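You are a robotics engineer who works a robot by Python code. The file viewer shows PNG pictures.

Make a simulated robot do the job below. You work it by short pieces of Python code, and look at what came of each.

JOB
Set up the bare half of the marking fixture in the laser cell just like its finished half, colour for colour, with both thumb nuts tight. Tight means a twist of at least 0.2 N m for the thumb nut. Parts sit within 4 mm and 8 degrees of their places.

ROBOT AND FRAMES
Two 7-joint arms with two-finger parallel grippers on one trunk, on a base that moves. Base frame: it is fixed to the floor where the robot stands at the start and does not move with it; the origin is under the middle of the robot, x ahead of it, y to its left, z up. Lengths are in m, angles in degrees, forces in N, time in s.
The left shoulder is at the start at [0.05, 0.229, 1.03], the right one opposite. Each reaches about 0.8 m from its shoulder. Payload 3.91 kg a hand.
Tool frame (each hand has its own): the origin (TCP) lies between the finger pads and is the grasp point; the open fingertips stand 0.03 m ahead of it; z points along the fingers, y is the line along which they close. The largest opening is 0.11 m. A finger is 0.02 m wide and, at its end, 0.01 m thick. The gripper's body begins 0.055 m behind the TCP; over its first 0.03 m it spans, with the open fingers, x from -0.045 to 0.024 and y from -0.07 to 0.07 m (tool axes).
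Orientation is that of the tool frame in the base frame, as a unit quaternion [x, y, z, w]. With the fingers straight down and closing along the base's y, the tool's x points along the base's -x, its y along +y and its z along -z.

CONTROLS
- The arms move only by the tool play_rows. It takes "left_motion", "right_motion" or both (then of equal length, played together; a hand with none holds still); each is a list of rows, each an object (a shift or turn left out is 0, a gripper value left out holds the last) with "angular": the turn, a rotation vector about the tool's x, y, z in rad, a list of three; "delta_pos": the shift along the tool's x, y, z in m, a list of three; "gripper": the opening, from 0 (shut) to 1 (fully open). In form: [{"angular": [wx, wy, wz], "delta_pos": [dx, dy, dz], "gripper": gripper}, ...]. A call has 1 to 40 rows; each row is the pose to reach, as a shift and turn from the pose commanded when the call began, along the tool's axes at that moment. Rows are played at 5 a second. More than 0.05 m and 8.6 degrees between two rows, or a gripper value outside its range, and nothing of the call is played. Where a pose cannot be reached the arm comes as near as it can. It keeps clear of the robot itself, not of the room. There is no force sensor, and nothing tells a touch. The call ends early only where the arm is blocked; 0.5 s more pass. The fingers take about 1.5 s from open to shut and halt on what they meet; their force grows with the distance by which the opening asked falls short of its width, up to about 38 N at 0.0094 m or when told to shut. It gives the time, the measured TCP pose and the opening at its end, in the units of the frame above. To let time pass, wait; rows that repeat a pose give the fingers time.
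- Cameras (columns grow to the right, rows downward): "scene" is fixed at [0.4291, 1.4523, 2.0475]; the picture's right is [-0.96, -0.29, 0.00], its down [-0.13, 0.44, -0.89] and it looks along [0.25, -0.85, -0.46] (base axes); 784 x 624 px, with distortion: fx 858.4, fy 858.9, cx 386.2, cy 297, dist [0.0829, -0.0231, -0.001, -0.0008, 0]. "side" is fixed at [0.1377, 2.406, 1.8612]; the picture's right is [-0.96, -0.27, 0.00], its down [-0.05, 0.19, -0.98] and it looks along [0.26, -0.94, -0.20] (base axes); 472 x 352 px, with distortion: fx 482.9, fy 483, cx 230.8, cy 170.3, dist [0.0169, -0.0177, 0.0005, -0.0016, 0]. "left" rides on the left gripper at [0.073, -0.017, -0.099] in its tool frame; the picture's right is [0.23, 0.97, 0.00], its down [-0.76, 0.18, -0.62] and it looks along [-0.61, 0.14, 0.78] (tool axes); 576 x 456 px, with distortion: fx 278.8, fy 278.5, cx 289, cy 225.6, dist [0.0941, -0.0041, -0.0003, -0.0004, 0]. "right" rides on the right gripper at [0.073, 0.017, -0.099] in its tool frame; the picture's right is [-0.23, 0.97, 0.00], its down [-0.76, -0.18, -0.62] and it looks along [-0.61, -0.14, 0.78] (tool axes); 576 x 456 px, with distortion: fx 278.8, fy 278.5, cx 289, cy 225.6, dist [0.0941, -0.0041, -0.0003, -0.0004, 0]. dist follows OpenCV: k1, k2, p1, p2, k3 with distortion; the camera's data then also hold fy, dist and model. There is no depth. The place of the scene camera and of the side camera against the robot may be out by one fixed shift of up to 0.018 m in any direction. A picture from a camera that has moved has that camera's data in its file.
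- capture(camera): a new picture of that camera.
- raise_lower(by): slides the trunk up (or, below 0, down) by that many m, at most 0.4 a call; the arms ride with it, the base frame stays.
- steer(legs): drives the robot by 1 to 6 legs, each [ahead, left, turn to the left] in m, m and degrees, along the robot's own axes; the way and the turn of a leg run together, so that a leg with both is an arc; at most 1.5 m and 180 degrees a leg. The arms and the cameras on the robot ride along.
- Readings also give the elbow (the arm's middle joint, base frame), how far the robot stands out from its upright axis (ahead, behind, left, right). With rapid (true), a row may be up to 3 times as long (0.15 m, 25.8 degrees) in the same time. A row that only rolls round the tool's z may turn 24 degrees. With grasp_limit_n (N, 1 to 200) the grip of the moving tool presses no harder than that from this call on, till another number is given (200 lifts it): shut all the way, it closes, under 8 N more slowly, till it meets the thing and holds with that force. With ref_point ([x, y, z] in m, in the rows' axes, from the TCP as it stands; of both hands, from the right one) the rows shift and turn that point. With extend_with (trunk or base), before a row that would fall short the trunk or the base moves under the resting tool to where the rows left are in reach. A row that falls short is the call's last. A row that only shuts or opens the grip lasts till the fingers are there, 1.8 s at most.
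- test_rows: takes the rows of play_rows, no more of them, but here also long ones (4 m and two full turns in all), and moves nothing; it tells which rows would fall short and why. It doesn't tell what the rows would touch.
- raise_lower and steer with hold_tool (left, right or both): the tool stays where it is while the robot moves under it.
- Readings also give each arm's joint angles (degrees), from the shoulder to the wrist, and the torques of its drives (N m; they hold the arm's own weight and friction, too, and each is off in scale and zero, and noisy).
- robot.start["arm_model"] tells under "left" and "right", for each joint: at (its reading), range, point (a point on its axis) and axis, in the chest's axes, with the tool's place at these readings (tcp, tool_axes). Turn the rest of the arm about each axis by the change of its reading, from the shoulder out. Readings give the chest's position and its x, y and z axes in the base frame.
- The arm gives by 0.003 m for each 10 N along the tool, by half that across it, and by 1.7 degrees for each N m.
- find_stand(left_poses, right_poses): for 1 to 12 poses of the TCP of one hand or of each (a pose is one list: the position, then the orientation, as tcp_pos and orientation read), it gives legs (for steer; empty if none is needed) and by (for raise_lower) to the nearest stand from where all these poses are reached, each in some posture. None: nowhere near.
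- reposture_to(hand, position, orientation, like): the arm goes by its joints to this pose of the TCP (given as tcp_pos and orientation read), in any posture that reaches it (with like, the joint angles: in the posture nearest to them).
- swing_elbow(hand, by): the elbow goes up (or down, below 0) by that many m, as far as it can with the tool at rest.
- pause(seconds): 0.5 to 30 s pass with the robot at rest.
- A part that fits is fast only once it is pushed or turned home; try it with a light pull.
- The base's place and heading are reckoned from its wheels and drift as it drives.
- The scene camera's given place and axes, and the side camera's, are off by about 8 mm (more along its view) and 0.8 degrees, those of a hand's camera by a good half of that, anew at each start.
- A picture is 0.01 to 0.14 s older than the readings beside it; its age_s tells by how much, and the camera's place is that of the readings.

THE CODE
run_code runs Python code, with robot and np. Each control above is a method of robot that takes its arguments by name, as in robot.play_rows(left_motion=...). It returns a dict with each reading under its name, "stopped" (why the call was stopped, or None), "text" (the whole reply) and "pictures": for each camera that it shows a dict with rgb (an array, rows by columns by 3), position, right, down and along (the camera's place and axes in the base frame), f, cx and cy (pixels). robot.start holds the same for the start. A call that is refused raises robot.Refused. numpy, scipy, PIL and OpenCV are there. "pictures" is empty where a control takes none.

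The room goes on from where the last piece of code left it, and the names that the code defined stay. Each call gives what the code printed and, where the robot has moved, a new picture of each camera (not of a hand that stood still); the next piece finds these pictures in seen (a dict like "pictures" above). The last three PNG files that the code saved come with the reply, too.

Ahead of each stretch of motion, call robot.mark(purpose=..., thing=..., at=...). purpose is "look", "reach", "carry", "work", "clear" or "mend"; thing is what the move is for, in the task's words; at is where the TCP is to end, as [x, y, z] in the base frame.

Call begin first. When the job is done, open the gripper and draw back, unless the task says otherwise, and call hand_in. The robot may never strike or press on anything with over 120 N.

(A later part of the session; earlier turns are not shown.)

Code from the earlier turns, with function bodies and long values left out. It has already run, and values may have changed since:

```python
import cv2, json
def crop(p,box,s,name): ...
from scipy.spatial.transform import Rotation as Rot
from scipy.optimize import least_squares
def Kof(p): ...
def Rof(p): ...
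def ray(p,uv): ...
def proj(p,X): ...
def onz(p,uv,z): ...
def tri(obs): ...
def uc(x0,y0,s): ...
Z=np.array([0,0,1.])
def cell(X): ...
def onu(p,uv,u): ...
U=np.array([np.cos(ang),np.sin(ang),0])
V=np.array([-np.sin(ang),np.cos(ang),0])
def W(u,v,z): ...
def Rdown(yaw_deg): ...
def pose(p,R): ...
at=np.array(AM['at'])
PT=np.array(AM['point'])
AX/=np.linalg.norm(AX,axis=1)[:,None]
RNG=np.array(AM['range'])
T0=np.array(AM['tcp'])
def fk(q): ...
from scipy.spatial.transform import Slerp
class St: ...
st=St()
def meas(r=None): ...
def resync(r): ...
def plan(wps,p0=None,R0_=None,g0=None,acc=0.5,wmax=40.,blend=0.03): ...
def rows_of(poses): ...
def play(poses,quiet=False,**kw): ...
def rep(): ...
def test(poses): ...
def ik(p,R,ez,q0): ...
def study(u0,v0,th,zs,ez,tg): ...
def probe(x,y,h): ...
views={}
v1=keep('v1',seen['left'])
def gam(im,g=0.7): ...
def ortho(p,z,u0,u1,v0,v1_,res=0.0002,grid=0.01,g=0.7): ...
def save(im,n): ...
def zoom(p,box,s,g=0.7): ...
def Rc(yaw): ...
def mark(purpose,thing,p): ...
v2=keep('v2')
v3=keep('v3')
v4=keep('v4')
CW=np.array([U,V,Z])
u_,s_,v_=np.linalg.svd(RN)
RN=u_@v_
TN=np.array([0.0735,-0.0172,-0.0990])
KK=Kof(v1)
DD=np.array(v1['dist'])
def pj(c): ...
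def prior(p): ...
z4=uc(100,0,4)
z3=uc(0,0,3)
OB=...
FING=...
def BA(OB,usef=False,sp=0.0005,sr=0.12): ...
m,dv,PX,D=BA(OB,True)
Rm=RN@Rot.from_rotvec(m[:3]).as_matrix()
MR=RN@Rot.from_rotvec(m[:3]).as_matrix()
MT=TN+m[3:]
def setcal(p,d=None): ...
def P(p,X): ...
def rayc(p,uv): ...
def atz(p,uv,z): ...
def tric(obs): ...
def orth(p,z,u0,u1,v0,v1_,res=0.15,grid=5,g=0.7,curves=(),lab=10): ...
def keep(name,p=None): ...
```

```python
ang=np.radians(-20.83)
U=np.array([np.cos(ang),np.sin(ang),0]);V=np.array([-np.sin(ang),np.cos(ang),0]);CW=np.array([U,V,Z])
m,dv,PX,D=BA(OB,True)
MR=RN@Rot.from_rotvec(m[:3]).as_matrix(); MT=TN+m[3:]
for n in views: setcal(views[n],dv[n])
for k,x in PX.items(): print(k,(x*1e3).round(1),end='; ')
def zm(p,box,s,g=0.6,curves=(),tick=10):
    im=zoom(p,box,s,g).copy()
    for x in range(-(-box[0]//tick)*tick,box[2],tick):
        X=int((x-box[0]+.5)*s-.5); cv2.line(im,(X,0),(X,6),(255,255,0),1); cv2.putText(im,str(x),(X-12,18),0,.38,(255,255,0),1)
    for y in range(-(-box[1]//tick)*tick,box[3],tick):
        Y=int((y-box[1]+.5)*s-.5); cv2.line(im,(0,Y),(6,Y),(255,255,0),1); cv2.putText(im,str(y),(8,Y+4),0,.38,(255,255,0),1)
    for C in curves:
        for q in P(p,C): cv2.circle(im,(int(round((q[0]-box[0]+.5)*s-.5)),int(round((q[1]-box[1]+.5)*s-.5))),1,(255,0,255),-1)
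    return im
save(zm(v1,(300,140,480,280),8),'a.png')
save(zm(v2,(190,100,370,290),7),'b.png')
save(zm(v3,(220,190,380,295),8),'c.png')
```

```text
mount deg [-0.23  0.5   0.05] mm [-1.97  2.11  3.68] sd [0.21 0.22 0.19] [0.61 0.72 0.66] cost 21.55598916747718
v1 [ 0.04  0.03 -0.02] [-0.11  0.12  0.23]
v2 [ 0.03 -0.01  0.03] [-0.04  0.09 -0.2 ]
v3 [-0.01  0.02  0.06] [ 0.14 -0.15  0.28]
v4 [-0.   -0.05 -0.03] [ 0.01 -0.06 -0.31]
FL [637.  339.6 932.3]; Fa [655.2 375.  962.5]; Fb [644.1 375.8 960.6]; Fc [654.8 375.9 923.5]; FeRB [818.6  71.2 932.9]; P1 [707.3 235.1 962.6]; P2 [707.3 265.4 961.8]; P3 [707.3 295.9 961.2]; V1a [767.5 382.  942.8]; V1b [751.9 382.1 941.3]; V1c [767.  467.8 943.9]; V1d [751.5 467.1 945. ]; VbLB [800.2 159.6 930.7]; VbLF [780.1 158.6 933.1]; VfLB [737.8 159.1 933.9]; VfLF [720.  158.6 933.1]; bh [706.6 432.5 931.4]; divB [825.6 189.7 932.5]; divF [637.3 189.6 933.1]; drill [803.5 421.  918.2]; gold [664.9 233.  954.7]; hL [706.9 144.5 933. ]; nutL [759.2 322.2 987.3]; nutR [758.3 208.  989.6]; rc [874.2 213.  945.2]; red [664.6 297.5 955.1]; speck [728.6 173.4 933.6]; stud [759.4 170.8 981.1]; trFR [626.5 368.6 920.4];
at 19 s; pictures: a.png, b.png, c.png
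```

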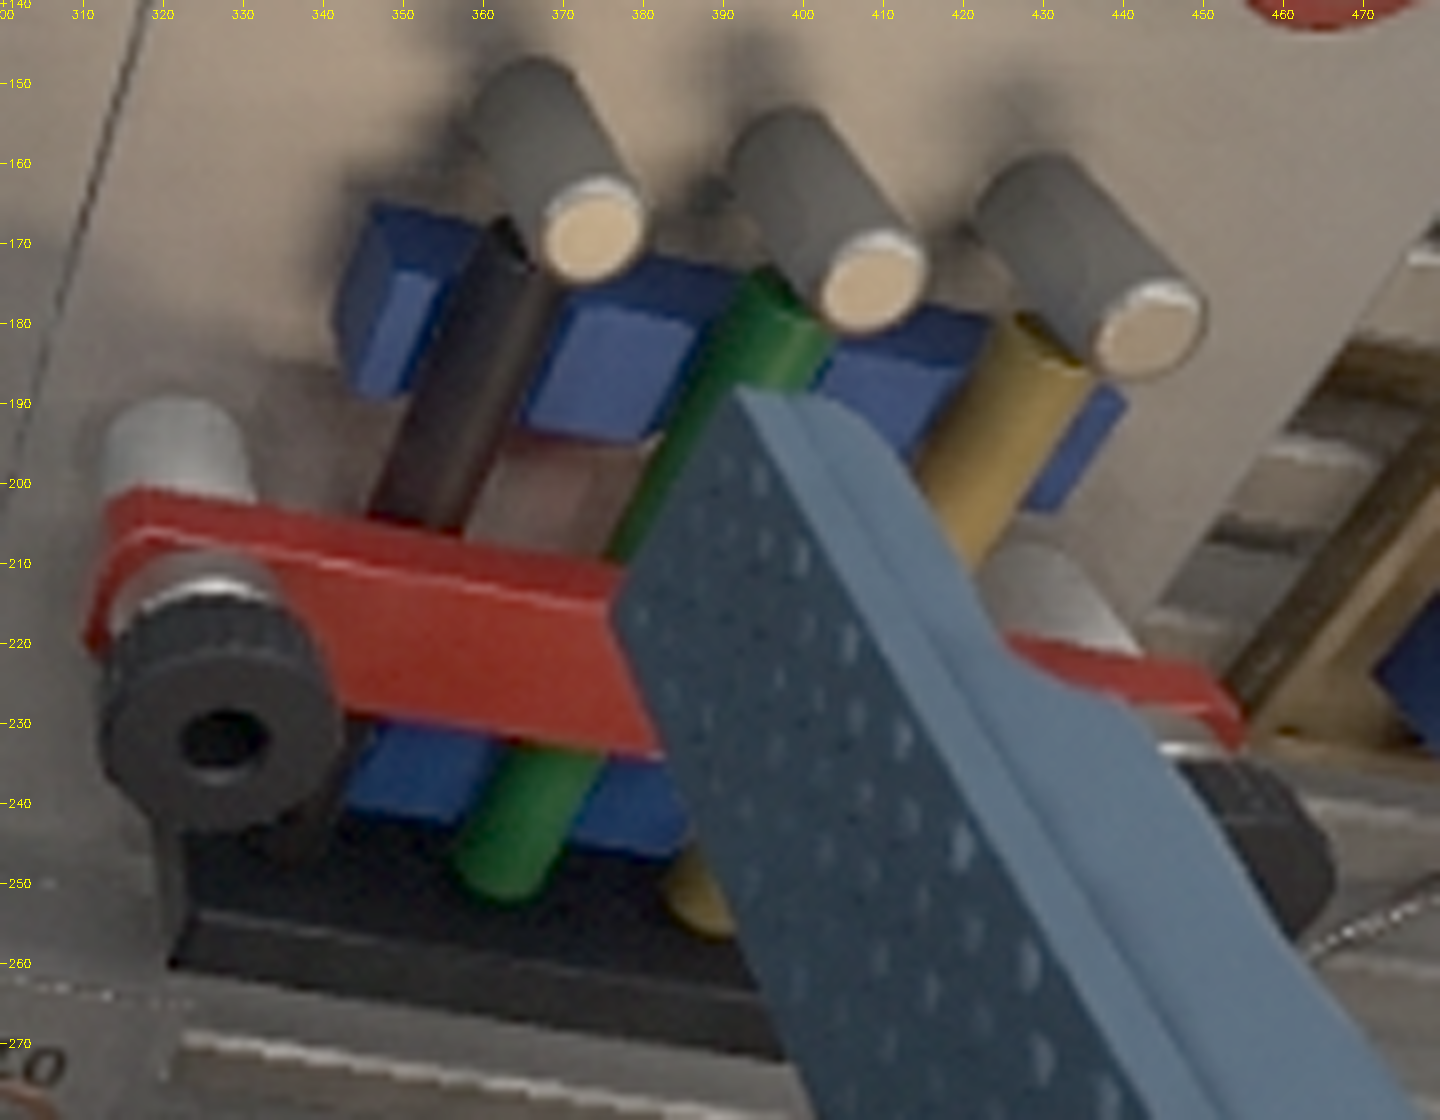

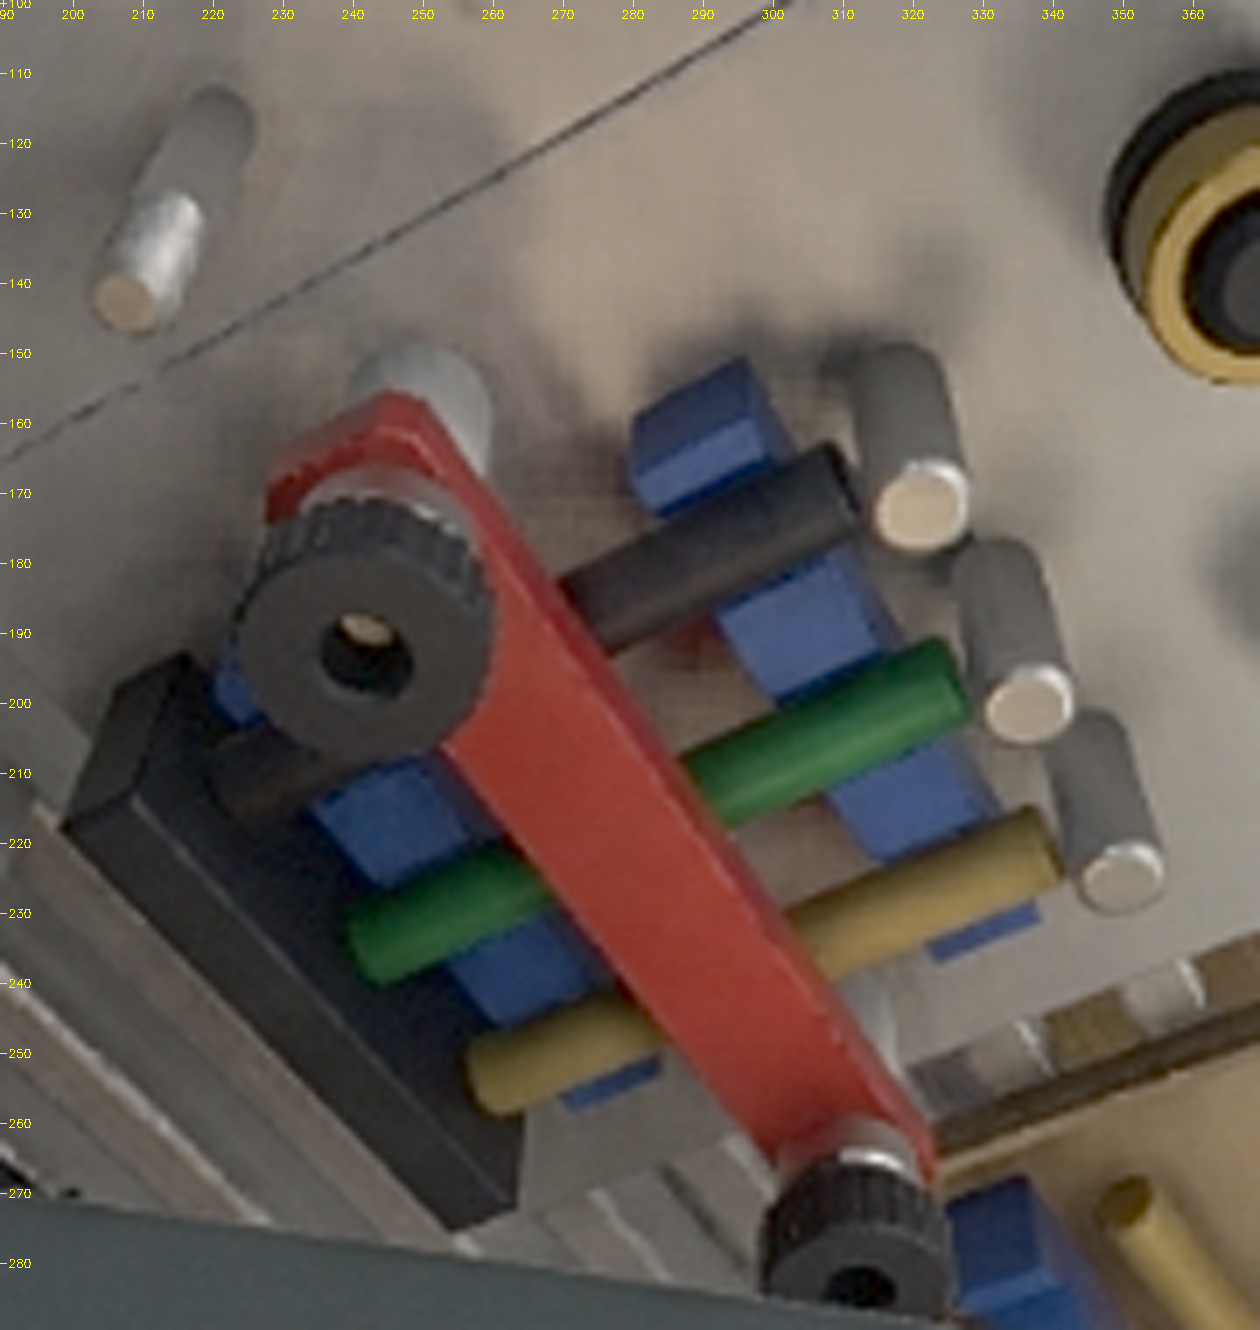

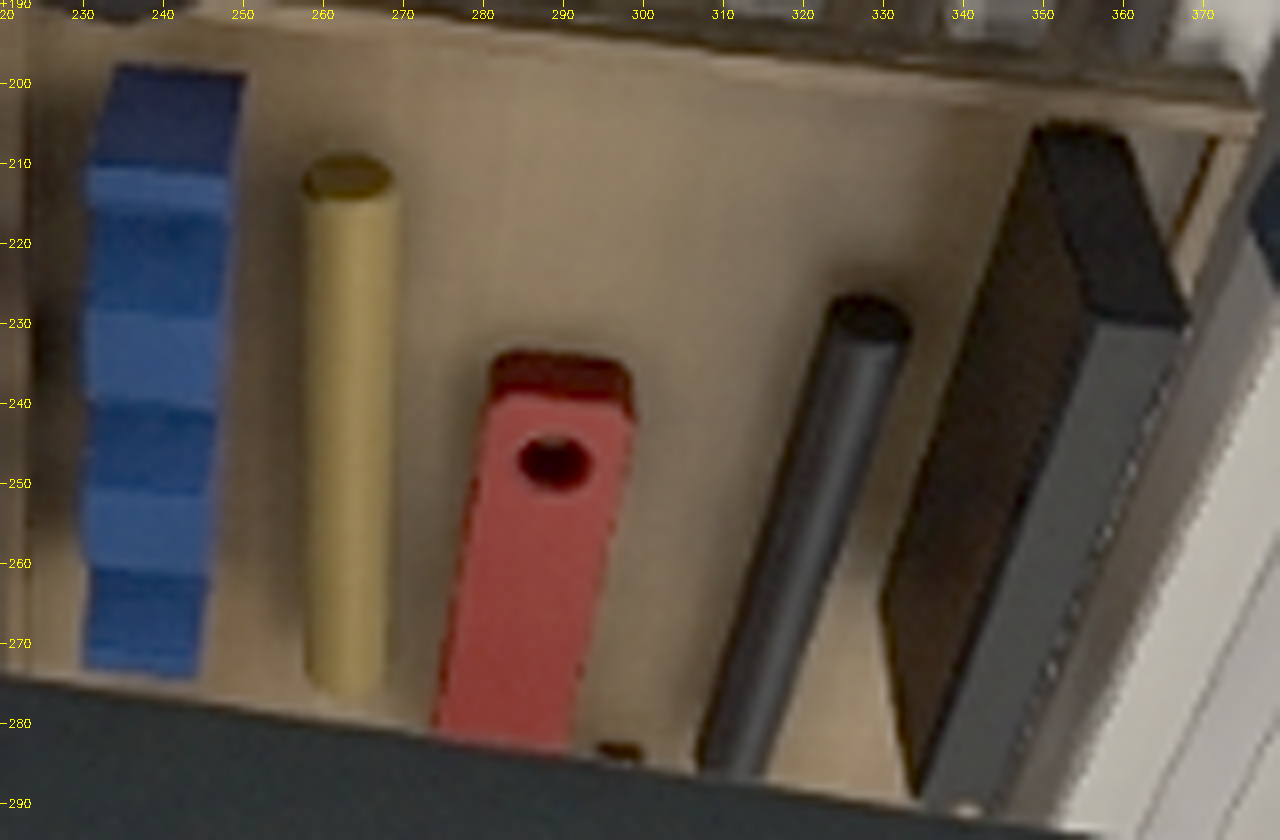

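```python
A=uc(300,140,8);B=uc(190,100,7);C=uc(220,190,8)
def T(n,*o):
    X,e=tric(o);print(n,(X*1e3).round(1),(e*1e3).round(2));return X
T('V top FR',(v1,A(393,269)),(v2,B(756,415)))
T('V top BR',(v1,A(350,393)),(v2,B(635,481)))
T('V bot FR',(v1,A(371,201)),(v2,B(746,356)))
T('land FR',(v1,A(578,304)),(v2,B(835,556)))
T('land BR',(v1,A(522,427)),(v2,B(715,616)))
T('fence top BR',(v1,A(166,967)),(v2,B(62,830)))
T('fence top FR',(v1,A(187,912)),(v2,B(134,796)))
T('fence top BL',(v2,B(452,1232)),(v3,z3(441,384)))
T('fence top FL',(v2,B(515,1210)),(v3,z3(499,393)))
T('bar top',(v1,A(137,533)),(v2,B(418,434)))
T('bar bot',(v1,A(133,489)),(v2,B(422,397)))
T('green top front',(v1,A(800,320)),(v2,B(955,690)),(v3,z3(941,229)))
T('V1 bot a',(v3,C(116,62)),(v4,z3(765,134)))
T('V1 bot b',(v3,C(249,75)),(v4,z3(845,155)))
T('V1 top a',(v3,C(86,164)),(v4,z3(755,149)))
T('V1 top b',(v3,C(232,174)),(v4,z3(840,172)))
T('V1 top c',(v3,C(82,668)),(v4,z3(712,558)))
T('V1 top d',(v3,C(197,679)),(v4,z3(775,570)))
T('yel',(v3,C(348,178)),(v4,z3(901,233)))
T('blk',(v3,C(868,318)),(v4,z3(1173,368)))
T('bar hole',(v3,C(556,464)),(v4,z3(983,455)))
T('fence far bot',(v3,C(882,604)),(v4,z3(1127,579)))
T('fence near bot',(v3,C(1035,124)),(v4,z3(1298,233)))
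T('fence top a',(v3,C(1092,320)),(v4,z3(1388,276)))
T('fence top b',(v3,C(1190,326)),(v4,z3(1439,291)))
save(orth(v4,943.5,690,790,360,500,0.12),'a.png')
```

```text
V top FR [719.5 219.9 954.1] [0.28 0.28]
V top BR [735.4 220.7 953.2] [0.19 0.19]
V bot FR [720.8 221.1 934.9] [0.2 0.2]
land FR [720.1 241.1 952.6] [0.1 0.1]
land BR [736.4 241.5 952. ] [0.01 0.01]
fence top BR [814.2 220.7 967.7] [0.41 0.41]
fence top FR [802.1 219.7 970. ] [0.44 0.44]
fence top BL [818.3 309.3 962.3] [0.29 0.29]
fence top FL [806.1 308.3 964.1] [0.14 0.14]
bar top [747.4 197.8 970.5] [0.23 0.23]
bar bot [748.6 198.5 959.8] [0.06 0.06]
green top front [715.3 263.8 955.7] [0.68 0.65 0.77]
V1 bot a [767.3 382.1 923.1] [0.18 0.18]
V1 bot b [751.3 381.8 923.1] [0.05 0.05]
V1 top a [767.4 381.7 944.9] [0.08 0.08]
V1 top b [751.5 381.9 943.5] [0.44 0.44]
V1 top c [767.1 467.6 944.2] [0.09 0.09]
V1 top d [751.4 467.1 944.9] [0.12 0.12]
yel [737.7 391.3 929.1] [0.32 0.32]
blk [669.7 404.9 928.5] [0.1 0.1]
bar hole [706.7 432.  932.8] [0.1 0.1]
fence far bot [653.8 462.3 923.4] [0.02 0.02]
fence near bot [654.8 375.9 923.4] [0.12 0.12]
fence top a [655.6 374.9 962.9] [0.01 0.01]
fence top b [644.  375.8 960.8] [0.16 0.16]
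at 19 s; pictures: a.png
```

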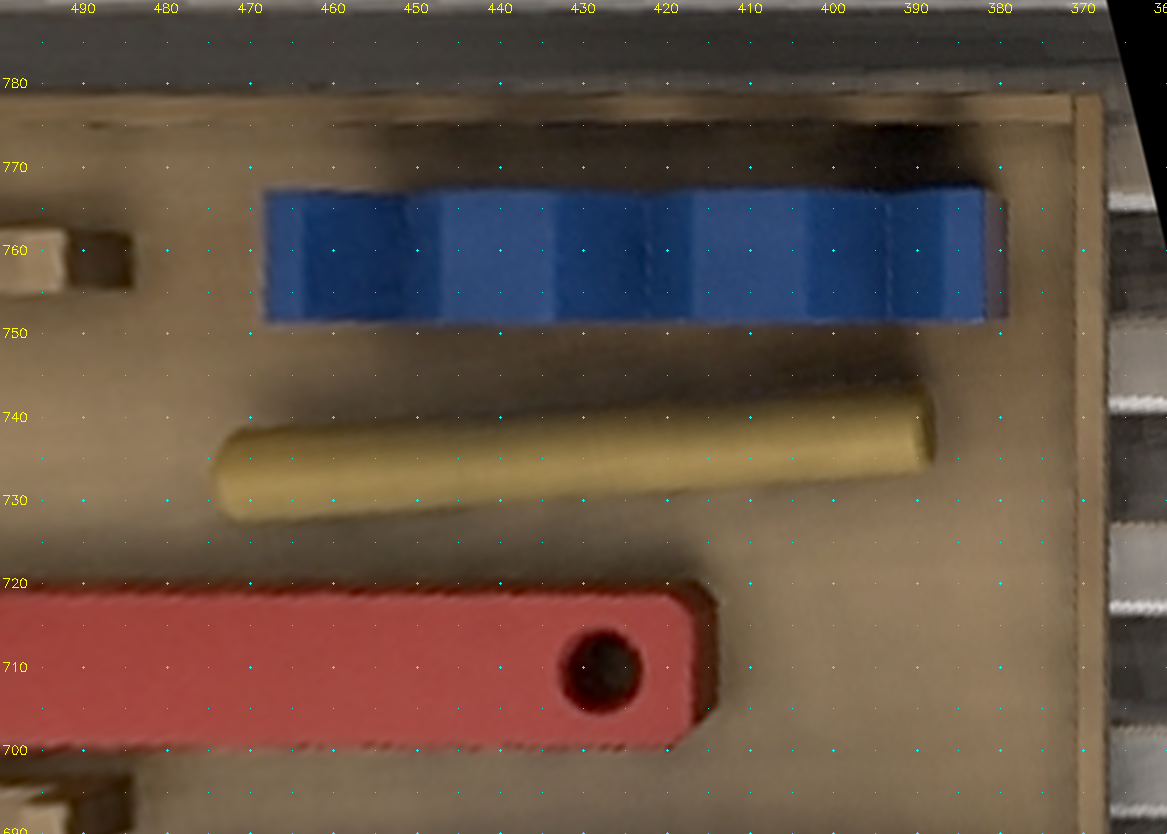

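```python
def Wm(u,v,z): return W(u/1e3,v/1e3,z/1e3)
def G(mm): return mm/110.
def toolray(uv):
    n=cv2.undistortPointsIter(np.array([[uv]],float),KK,DD,None,None,(3,100,1e-9))[0,0]
    return MT,MR@np.array([n[0],n[1],1])
def ontool(uv,ax,val):
    o,d=toolray(uv);return (o+d*(val/1e3-o[ax])/d[ax])*1e3
for q in [(1215,571),(1243,600),(1283,670),(1324,683),(1385,800),(1440,860),(1495,937)]: print(ontool(z3(*q),0,10).round(1))
for q in [(445,410),(418,425),(370,485),(305,487),(190,585),(60,695)]: print(ontool(z3(*q),0,10).round(1))
def rep():
    r=st.last; mp,mR=meas(r)
    print('t',r['t'],'cmd',(cell(st.p)*1e3).round(1),'err',((cell(mp)-cell(st.p))*1e3).round(1),np.degrees(CW@(mR*st.R.inv()).as_rotvec()).round(2),'w',round(r['left_width']*1e3,1),'q',np.round(r['left_joint angles']).astype(int).tolist(),'tau',r['left_joint torques'],'elb',(cell(np.array(r['left_elbow']))*1e3).round(0))
mark('reach','blue V-block',Wm(759.4,424.7,965.7))
play(plan([dict(p=Wm(759.4,424.7,995),R=Rc(90),g=G(30),b=.01),dict(p=Wm(759.4,424.7,981),g=G(24),v=.06)])); v5=keep('v5')
def fing(p,w=None,z=30):
    w=(w or p['w']*1e3)/2; out=[]
    for s in(-1,1):
        pts=[(x,s*w,z) for x in np.linspace(-10,10,11)]+[(10,s*w,zz) for zz in np.linspace(0,z,11)]+[(10,s*y,z) for y in np.linspace(w,w+10,6)]
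        out.append(np.array(pts)/1e3@p['Rt'].T+p['tt'])
    return out
def rect(c,lu,lv,yaw=0,step=2.):
    pts=[(x,y) for x in np.arange(-lu/2,lu/2+.01,lu/max(1,round(lu/step))) for y in(-lv/2,lv/2)]+[(x,y) for y in np.arange(-lv/2,lv/2+.01,lv/max(1,round(lv/step))) for x in(-lu/2,lu/2)]
    return (Rot.from_euler('z',yaw,degrees=True).apply(np.c_[np.array(pts),np.zeros(len(pts))])+np.array(c))/1e3
def circ(c,d,n=36):
    t=np.linspace(0,2*np.pi,n,endpoint=False);return (np.array(c)+d/2*np.c_[np.cos(t),np.sin(t),0*t])/1e3
save(zm(v5,(180,20,420,300),5,curves=fing(v5)+[rect((759.4,424.7,944.7),16,86)]),'a.png')
```

```text
[10.  62.4 30.5]
[10.  64.4 22.1]
[10.  63.4  3.1]
[10.  69.2  1.7]
[ 10.   65.9 -22.1]
[ 10.   67.8 -30.9]
[ 10.   67.8 -40.9]
[ 10. -63.  28.]
[ 10.  -64.2  21.6]
[ 10.  -62.9   3.6]
[ 10.  -68.4   0.2]
[ 10.  -68.3 -21.5]
[ 10.  -68.2 -38.2]
t 22.0 cmd [759.4 424.7 981. ] err [-0.4 -0.4  0.3] [-0.09  0.07 -0.04] w 23.8 q [-41, 64, 51, 80, -110, 93, -89] tau [1.23, 15.28, 6.74, 2.12, 0.03, 0.15, -0.1] elb [ 460.  412. 1161.]
at 22 s; pictures: scene, left, side, a.png
```

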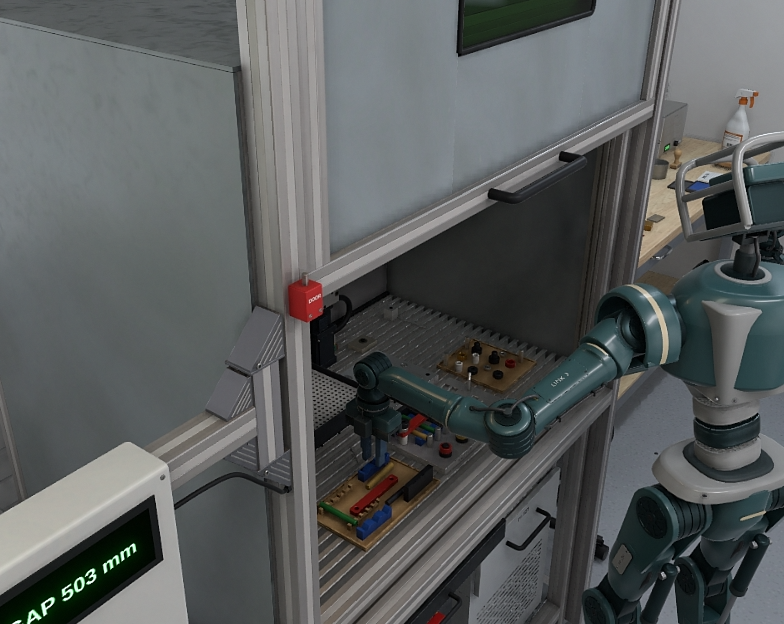

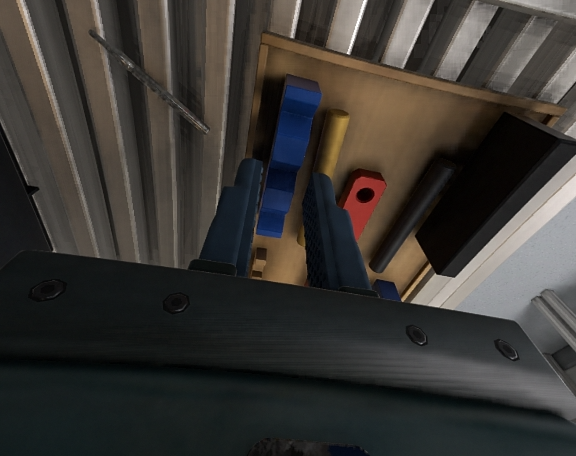

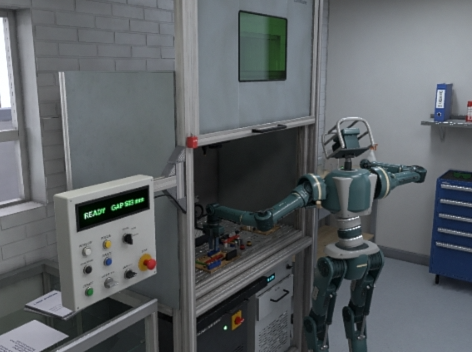

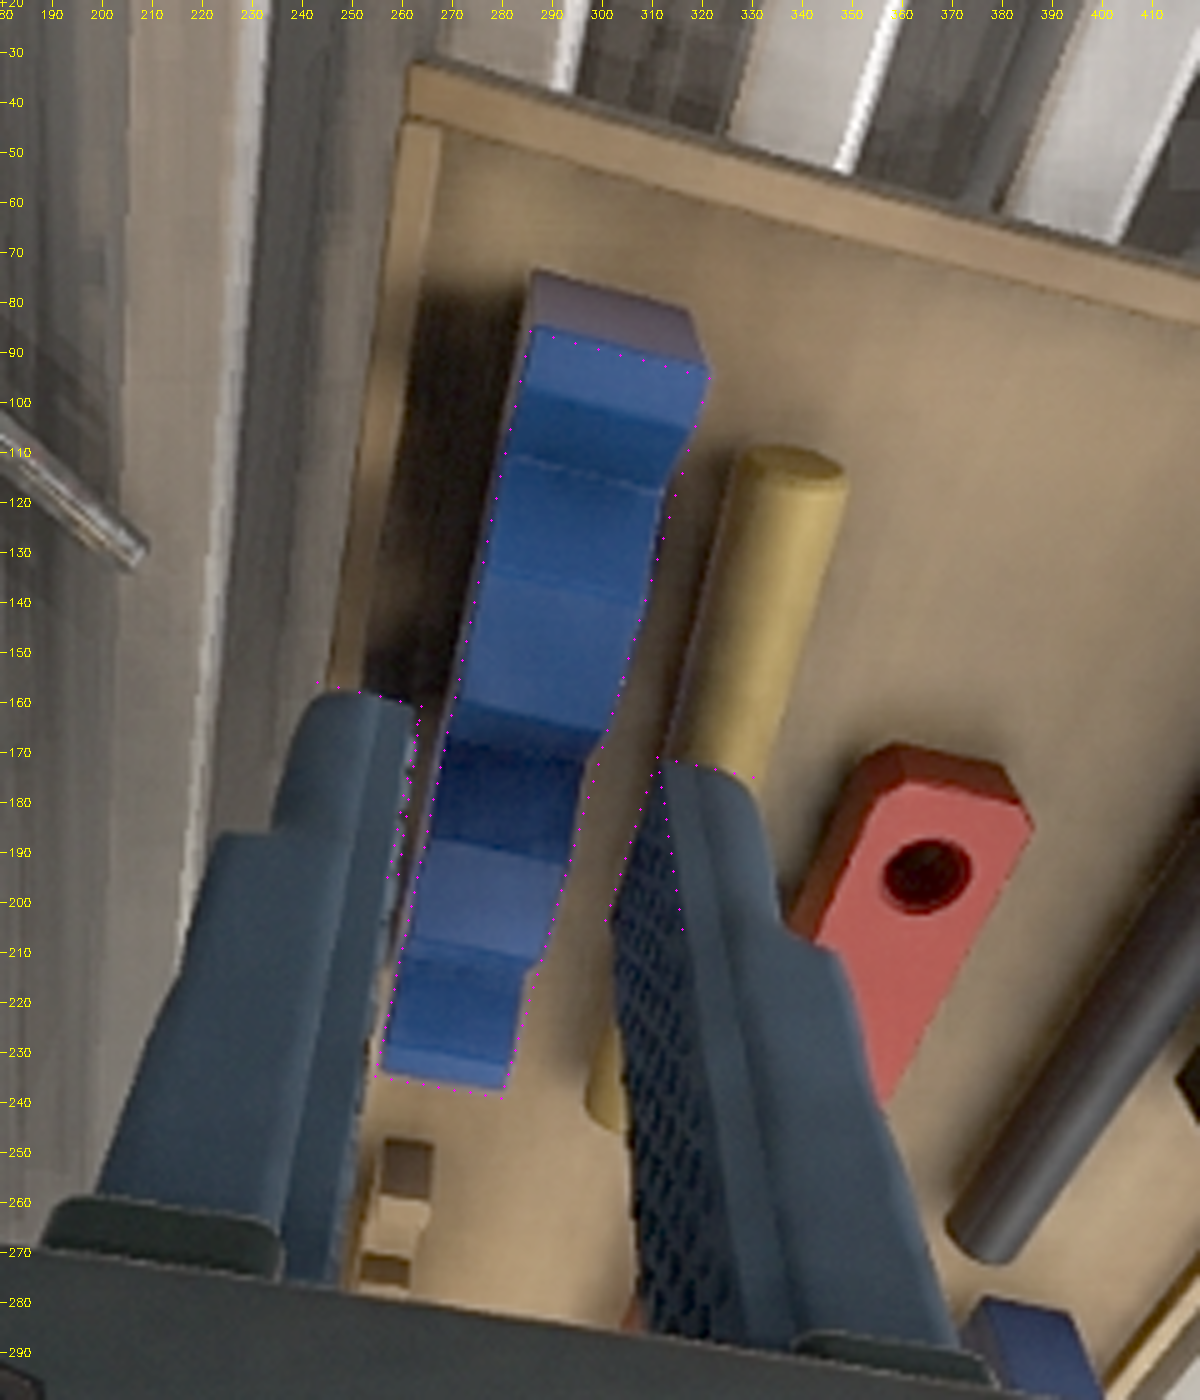

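```python
mark('reach','blue V-block',Wm(759.4,424.5,965.7))
ps=plan([dict(p=Wm(759.4,424.5,965.7),v=.04)])
ps+=[(ps[-1][0],ps[-1][1],0.0)]
play(ps,grasp_limit_n=25); v6=keep('v6')
save(zm(v6,(200,30,400,290),4,curves=fing(v6)+[rect((759.4,424.5,944.7),16,86),rect((759.4,424.5,923.2),16,86)]),'a.png')
```

```text
t 23.8 cmd [759.4 424.5 965.7] err [-0.  -0.2  2.3] [ 0.04  0.25 -0.2 ] w 15.9 q [-40, 64, 48, 79, -110, 91, -89] tau [1.4, 13.71, 5.68, 2.48, 0.14, 0.07, -0.07] elb [ 461.  411. 1158.]
at 24 s; pictures: scene, left, side, a.png
```

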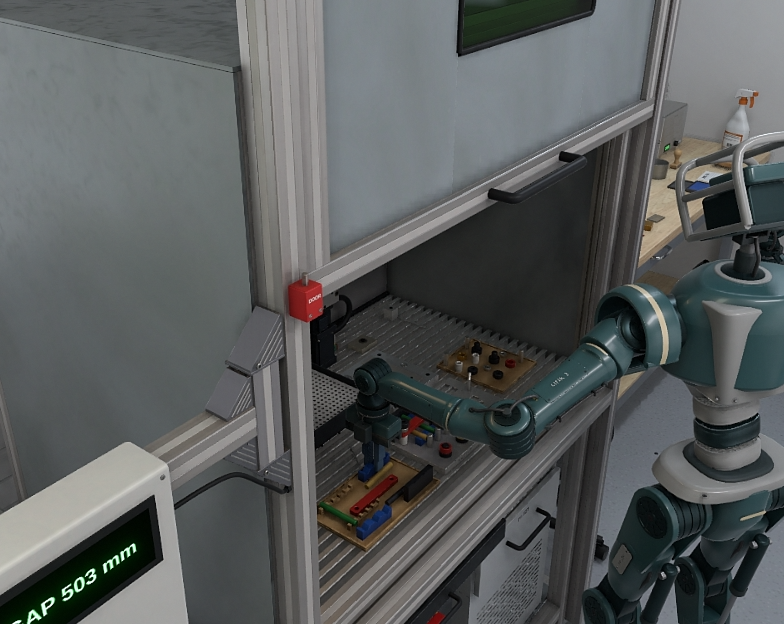

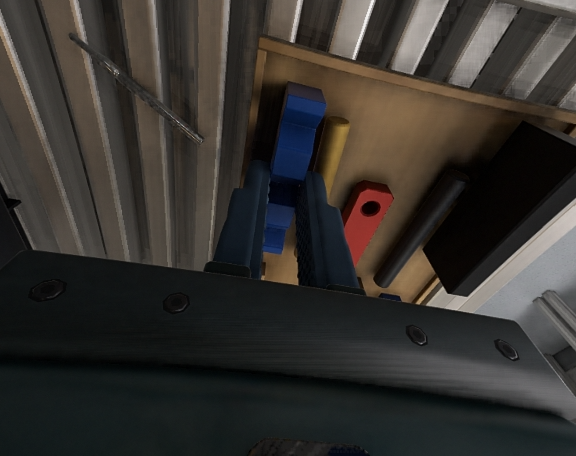

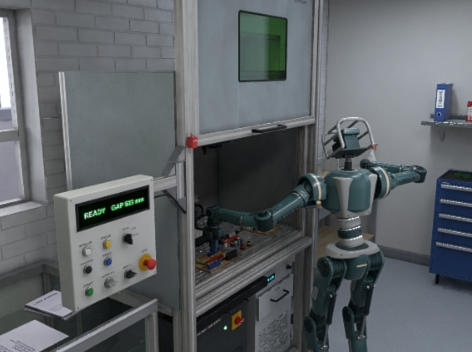

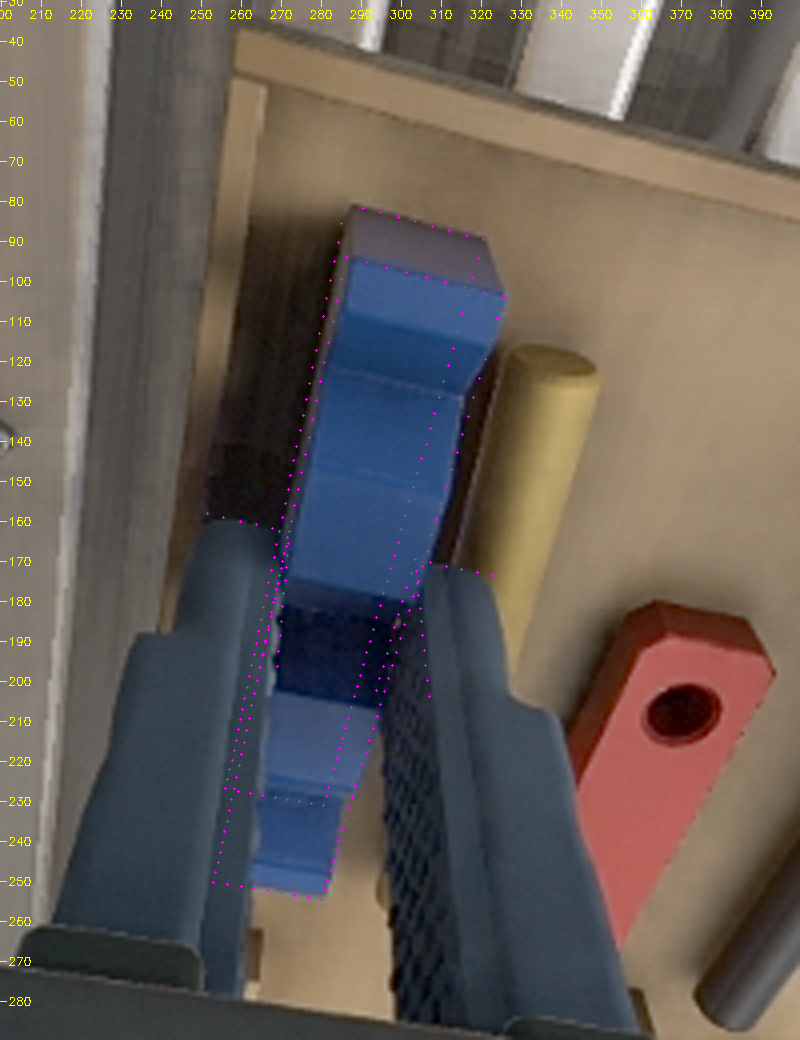

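```python
ZP=932.7;UC=759.6;VC=114.5
def plate(dv_=0):
    c=lambda du,dv2:(UC+du,VC+dv2+dv_,ZP)
    return [rect(c(30,0),19,89),rect(c(-30,0),19,89),rect(c(52,0),15,89)]+[circ(c(-52,k),14,24) for k in(-30,0,30)]+[circ(c(-94,k),30.5) for k in(-32,32)]+[circ(c(0,k),8,16) for k in(-56,56)]
def piccmd(p):
    Rp=Rof(p)@RN.T; tp=p['position']-Rp@TN
    print('pic-cmd',(CW@(tp-p['cmd'][0])*1e3).round(1),np.degrees(CW@(Rot.from_matrix(Rp)*p['cmd'][1].inv()).as_rotvec()).round(2),'tt',(p['tt']*1e3).round(1))
piccmd(v5);piccmd(v6)
def hop(dst,yaw,zt,up=15,down=15,g=None,v=.25,vend=.05,via=()):
    """lift straight, sweep at height zt, come straight down to dst (mm, cell axes)"""
    s=cell(st.p)*1e3; d=np.array(dst,float); R1=Rc(yaw) if np.isscalar(yaw) else yaw
    g1=st.g if g is None else g
    w=[]
    if up>0: w.append(dict(p=Wm(s[0],s[1],min(s[2]+up,zt)),v=.08,b=0))
    hv=d[:2]-s[:2];L=np.linalg.norm(hv); sl=Slerp([0,1],Rot.concatenate([st.R,R1]))
    if zt>s[2]+up+1: w.append(dict(p=Wm(s[0],s[1],zt),R=sl([.08])[0],g=st.g+(g1-st.g)*.1,v=v,b=min(.035,(zt-s[2]-up)/1e3)))
    for q in via: w.append(q)
    if zt>d[2]+down+1: w.append(dict(p=Wm(d[0],d[1],zt),R=sl([.92])[0] if not via else R1,g=st.g+(g1-st.g)*.9,v=v,b=min(.035,(zt-d[2]-down)/1e3)))
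    w.append(dict(p=Wm(d[0],d[1],d[2]+down),R=R1,g=g1,v=v,b=0 if zt>d[2]+down+1 else down/2e3))
    if down>0: w.append(dict(p=Wm(*d),v=vend))
    return plan(w)
ps=hop((789.6,114.5,980.5),90,1052); test(ps); print(len(ps))
mark('carry','blue V-block',Wm(789.6,114.5,972))
play(ps); v7=keep('v7'); piccmd(v7)
save(orth(v7,ZP,690,830,35,190,0.13,curves=plate()),'a.png')
save(zm(v7,(200,30,400,290),4),'b.png')
```

```text
pic-cmd [-1.1 -0.9  0.2] [-0.06  0.19 -0.26] tt [758.9 424.3 981.2]
pic-cmd [-0.8  0.3  1.8] [ 0.04  0.31 -0.29] tt [759.1 424.5 967.1]
every row is in reach
13
t 26.9 cmd [789.6 114.5 980.5] err [-0.5 -0.1  1.2] [ 0.13  0.19 -0.11] w 15.9 q [-54, 115, 26, 100, -79, 58, -37] tau [11.91, 6.88, 6.43, -0.32, -0.02, 0.17, -0.03] elb [ 620.  305. 1326.]
pic-cmd [-0.5 -0.2  0.2] [ 0.08  0.01 -0.21] tt [789.3 114.4 981. ]
at 27 s; pictures: scene, left, side, a.png, b.png
```

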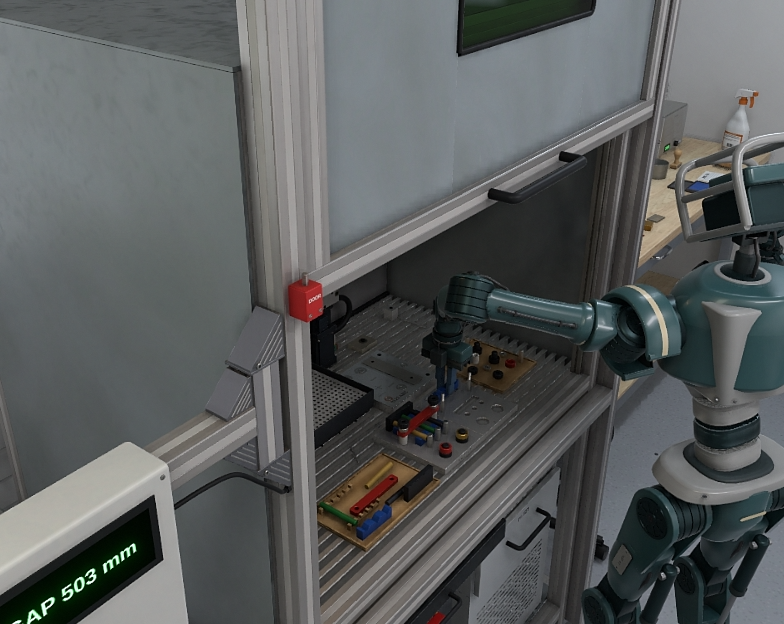

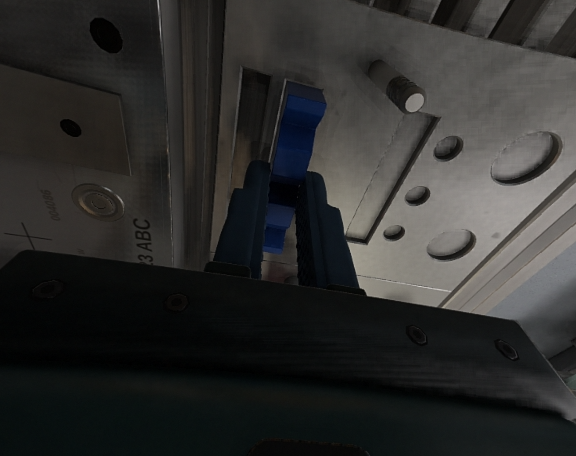

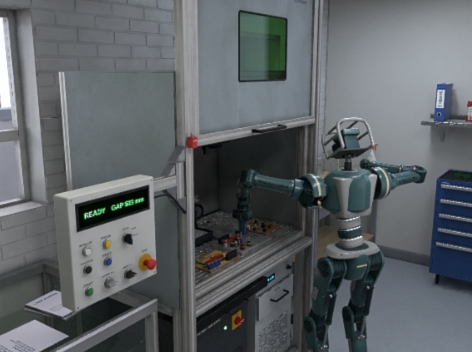

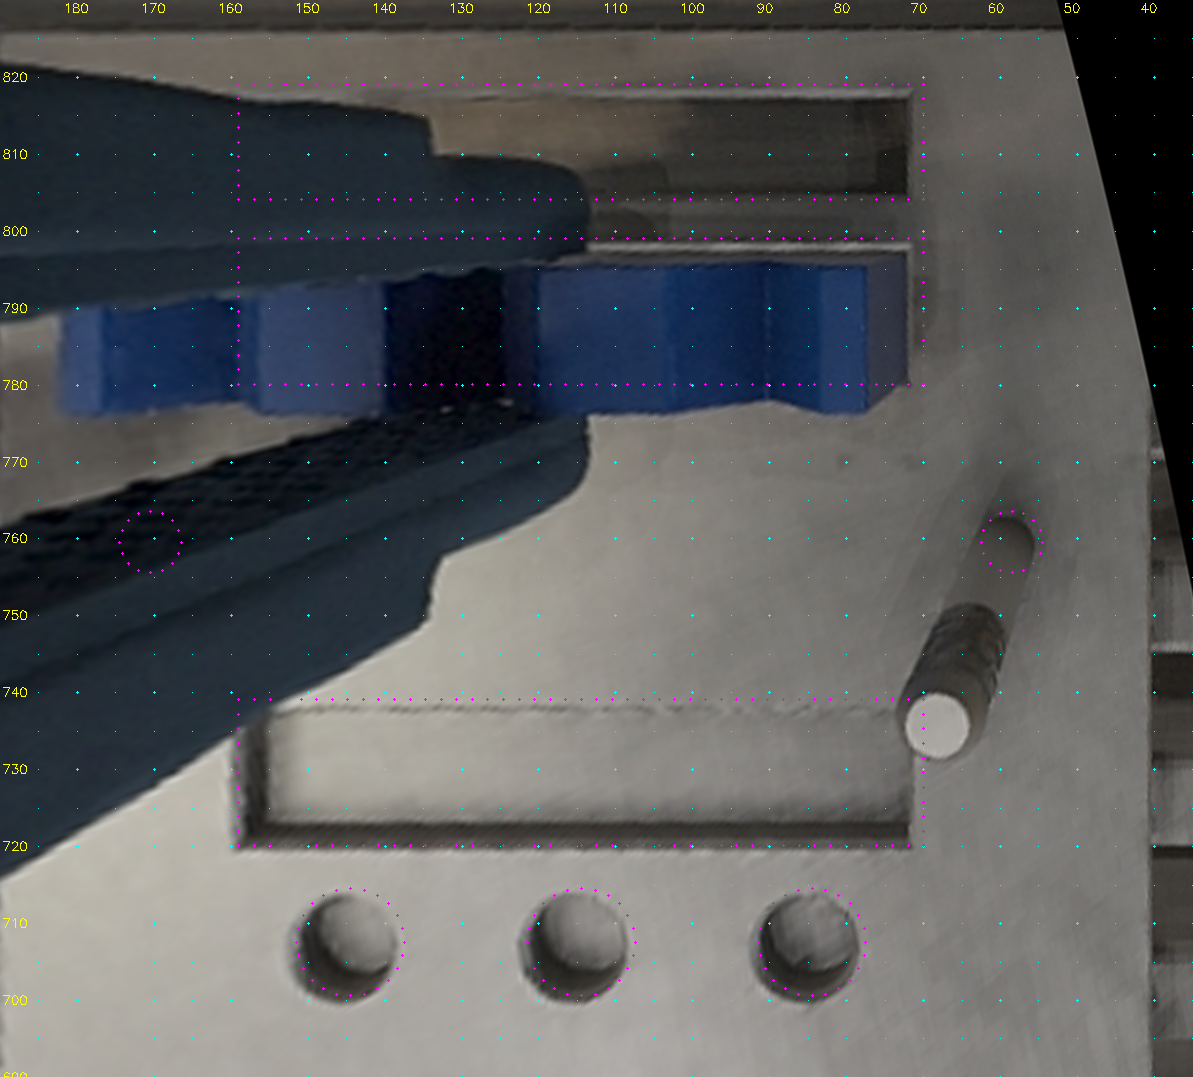

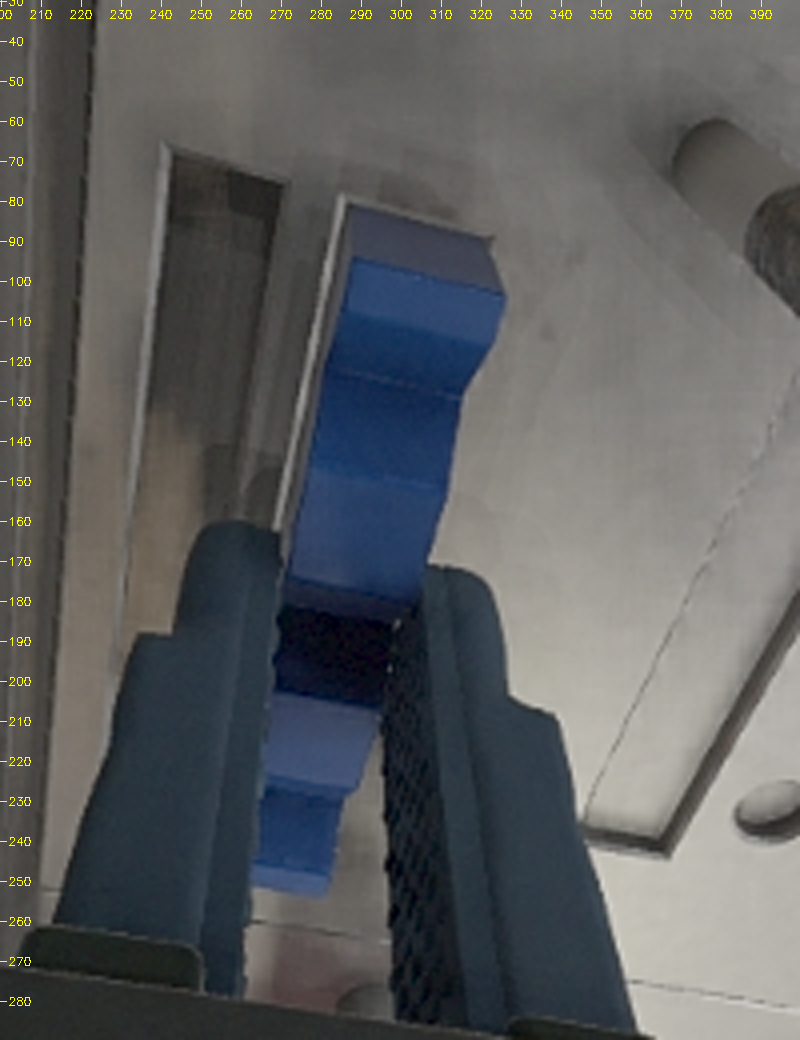

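```python
VC=115.0;UC=759.4
mark('carry','blue V-block',Wm(789.9,115.2,971.8))
play(plan([dict(p=Wm(790.0,115.2,978.5),v=.02,b=0.001),dict(p=Wm(790.0,115.2,971.8),v=.012)])); v8=keep('v8'); piccmd(v8)
save(orth(v8,ZP,690,830,35,190,0.16,curves=plate()),'a.png')
```

```text
t 28.0 cmd [790.  115.2 971.8] err [-1.2 -0.7  0.6] [ 0.2   0.28 -0.11] w 15.9 q [-54, 117, 24, 99, -78, 56, -37] tau [11.26, 8.41, 6.06, -1.23, 0.11, -0.26, -0.02] elb [ 623.  300. 1333.]
pic-cmd [ 0.3 -0.2  0.6] [ 0.12  0.07 -0.26] tt [789.7 114.9 972.2]
at 28 s; pictures: scene, left, side, a.png
```

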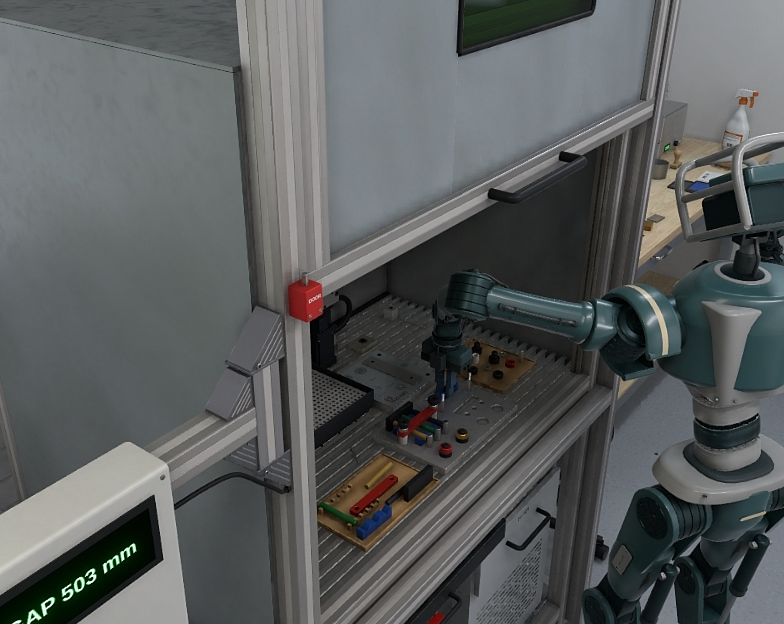

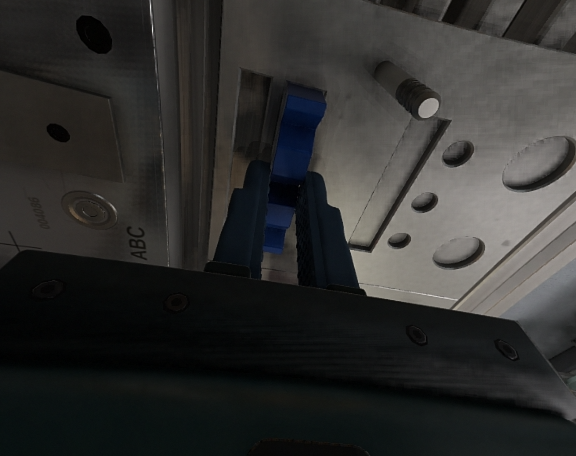

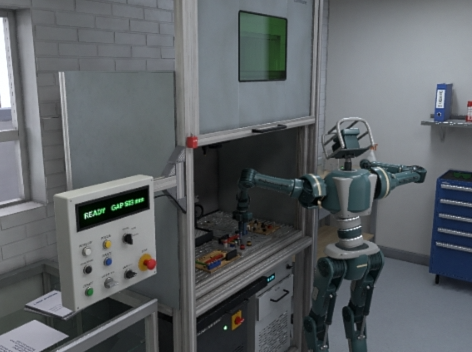

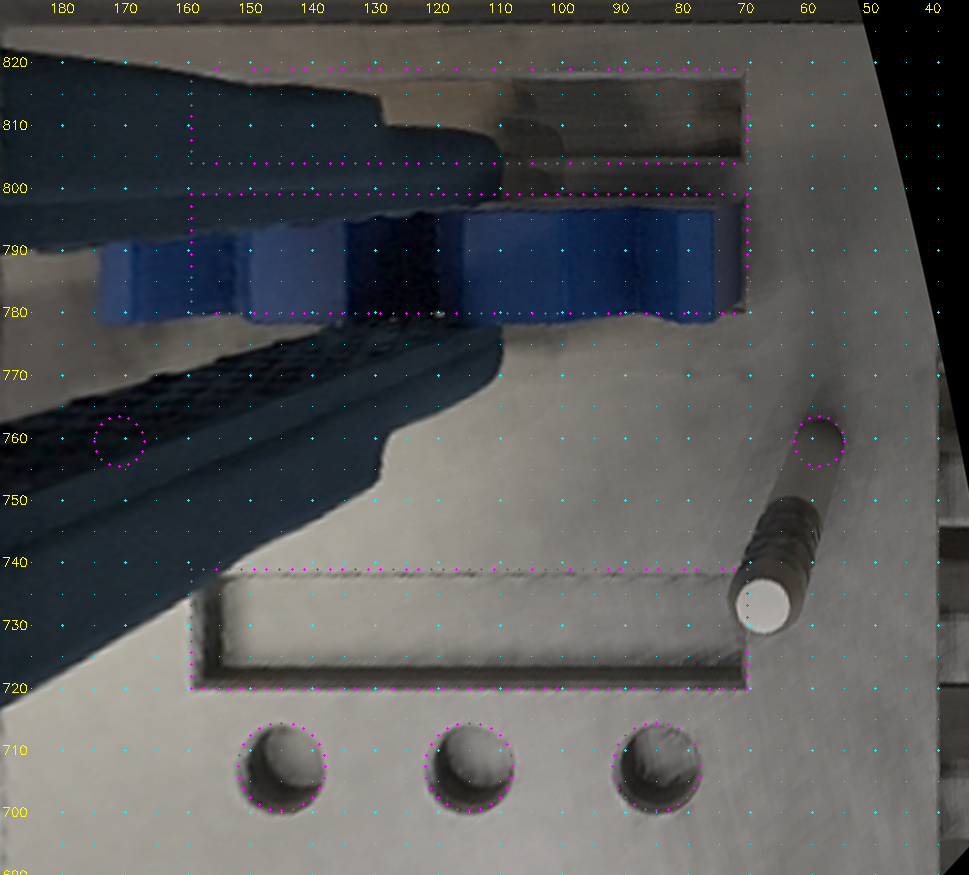

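```python
Rch=Rot.from_euler('z',-51.15,degrees=True); Pch=np.array([0.1855,-0.1145,1.2605])
def fkw(q):
    t,Rm,pts=fk(q); return Rch.apply(t)+Pch,Rch*Rot.from_matrix(Rm),Rch.apply(pts)+Pch
def jac(q):
    R=np.eye(3);t=np.zeros(3);ax=[];pt=[]
    for i in range(7):
        pt.append(R@PT[i]+t);ax.append(R@AX[i])
        Ri=Rot.from_rotvec(AX[i]*np.radians(q[i]-at[i])).as_matrix();t=t+R@(PT[i]-Ri@PT[i]);R=R@Ri
    e=R@T0+t; Mx=Rch.as_matrix()
    return np.array([np.r_[Mx@np.cross(a,e-p),Mx@a] for a,p in zip(ax,pt)]).T
def simik(q,poses,Wt=np.ones(7),sub=3):
    q=np.array(q,float);out=[]
    for p,R,g in poses:
        for k in range(sub*2):
            t,Rm,_=fkw(q);e=np.r_[p-t,(R*Rm.inv()).as_rotvec()]/(max(sub-k,1));J=jac(q)*Wt
            q=q+np.degrees(Wt*(J.T@np.linalg.solve(J@J.T+1e-6*np.eye(6),e)))
            q=np.clip(q,RNG[:,0],RNG[:,1])
        out.append(q.copy())
    return np.array(out)
for n in ('v2','v3','v4','v5','v6','v7','v8'):
    p=views[n]
    if 'q' in p: print(n,(cell(fkw(p['q'])[0])-cell(p['cmd'][0]))*1e3)
print(simik(v6['q'],ps)[::2].round(0))
save(orth(v4,944.7,620,700,480,600,0.12),'a.png')
save(orth(v4,923.2,620,700,480,600,0.12),'b.png')
```

```text
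v5 [-1.5096  0.0305  0.7424]
v6 [-1.1767 -0.1141  1.9753]
v7 [-1.5708 -0.3657  2.8203]
v8 [-1.0647 -0.4882  2.8395]
[[ -40.   64.   49.   80. -110.   92.  -89.]
 [ -42.   66.   58.   82. -110.  101.  -88.]
 [ -39.   71.   52.   94. -104.  102.  -71.]
 [ -37.   83.   39.  101.  -95.   93.  -53.]
 [ -45.  104.   33.  102.  -82.   76.  -39.]
 [ -55.  112.   33.  100.  -81.   64.  -36.]
 [ -58.  113.   32.   99.  -82.   61.  -36.]]
at 28 s; pictures: a.png, b.png
```

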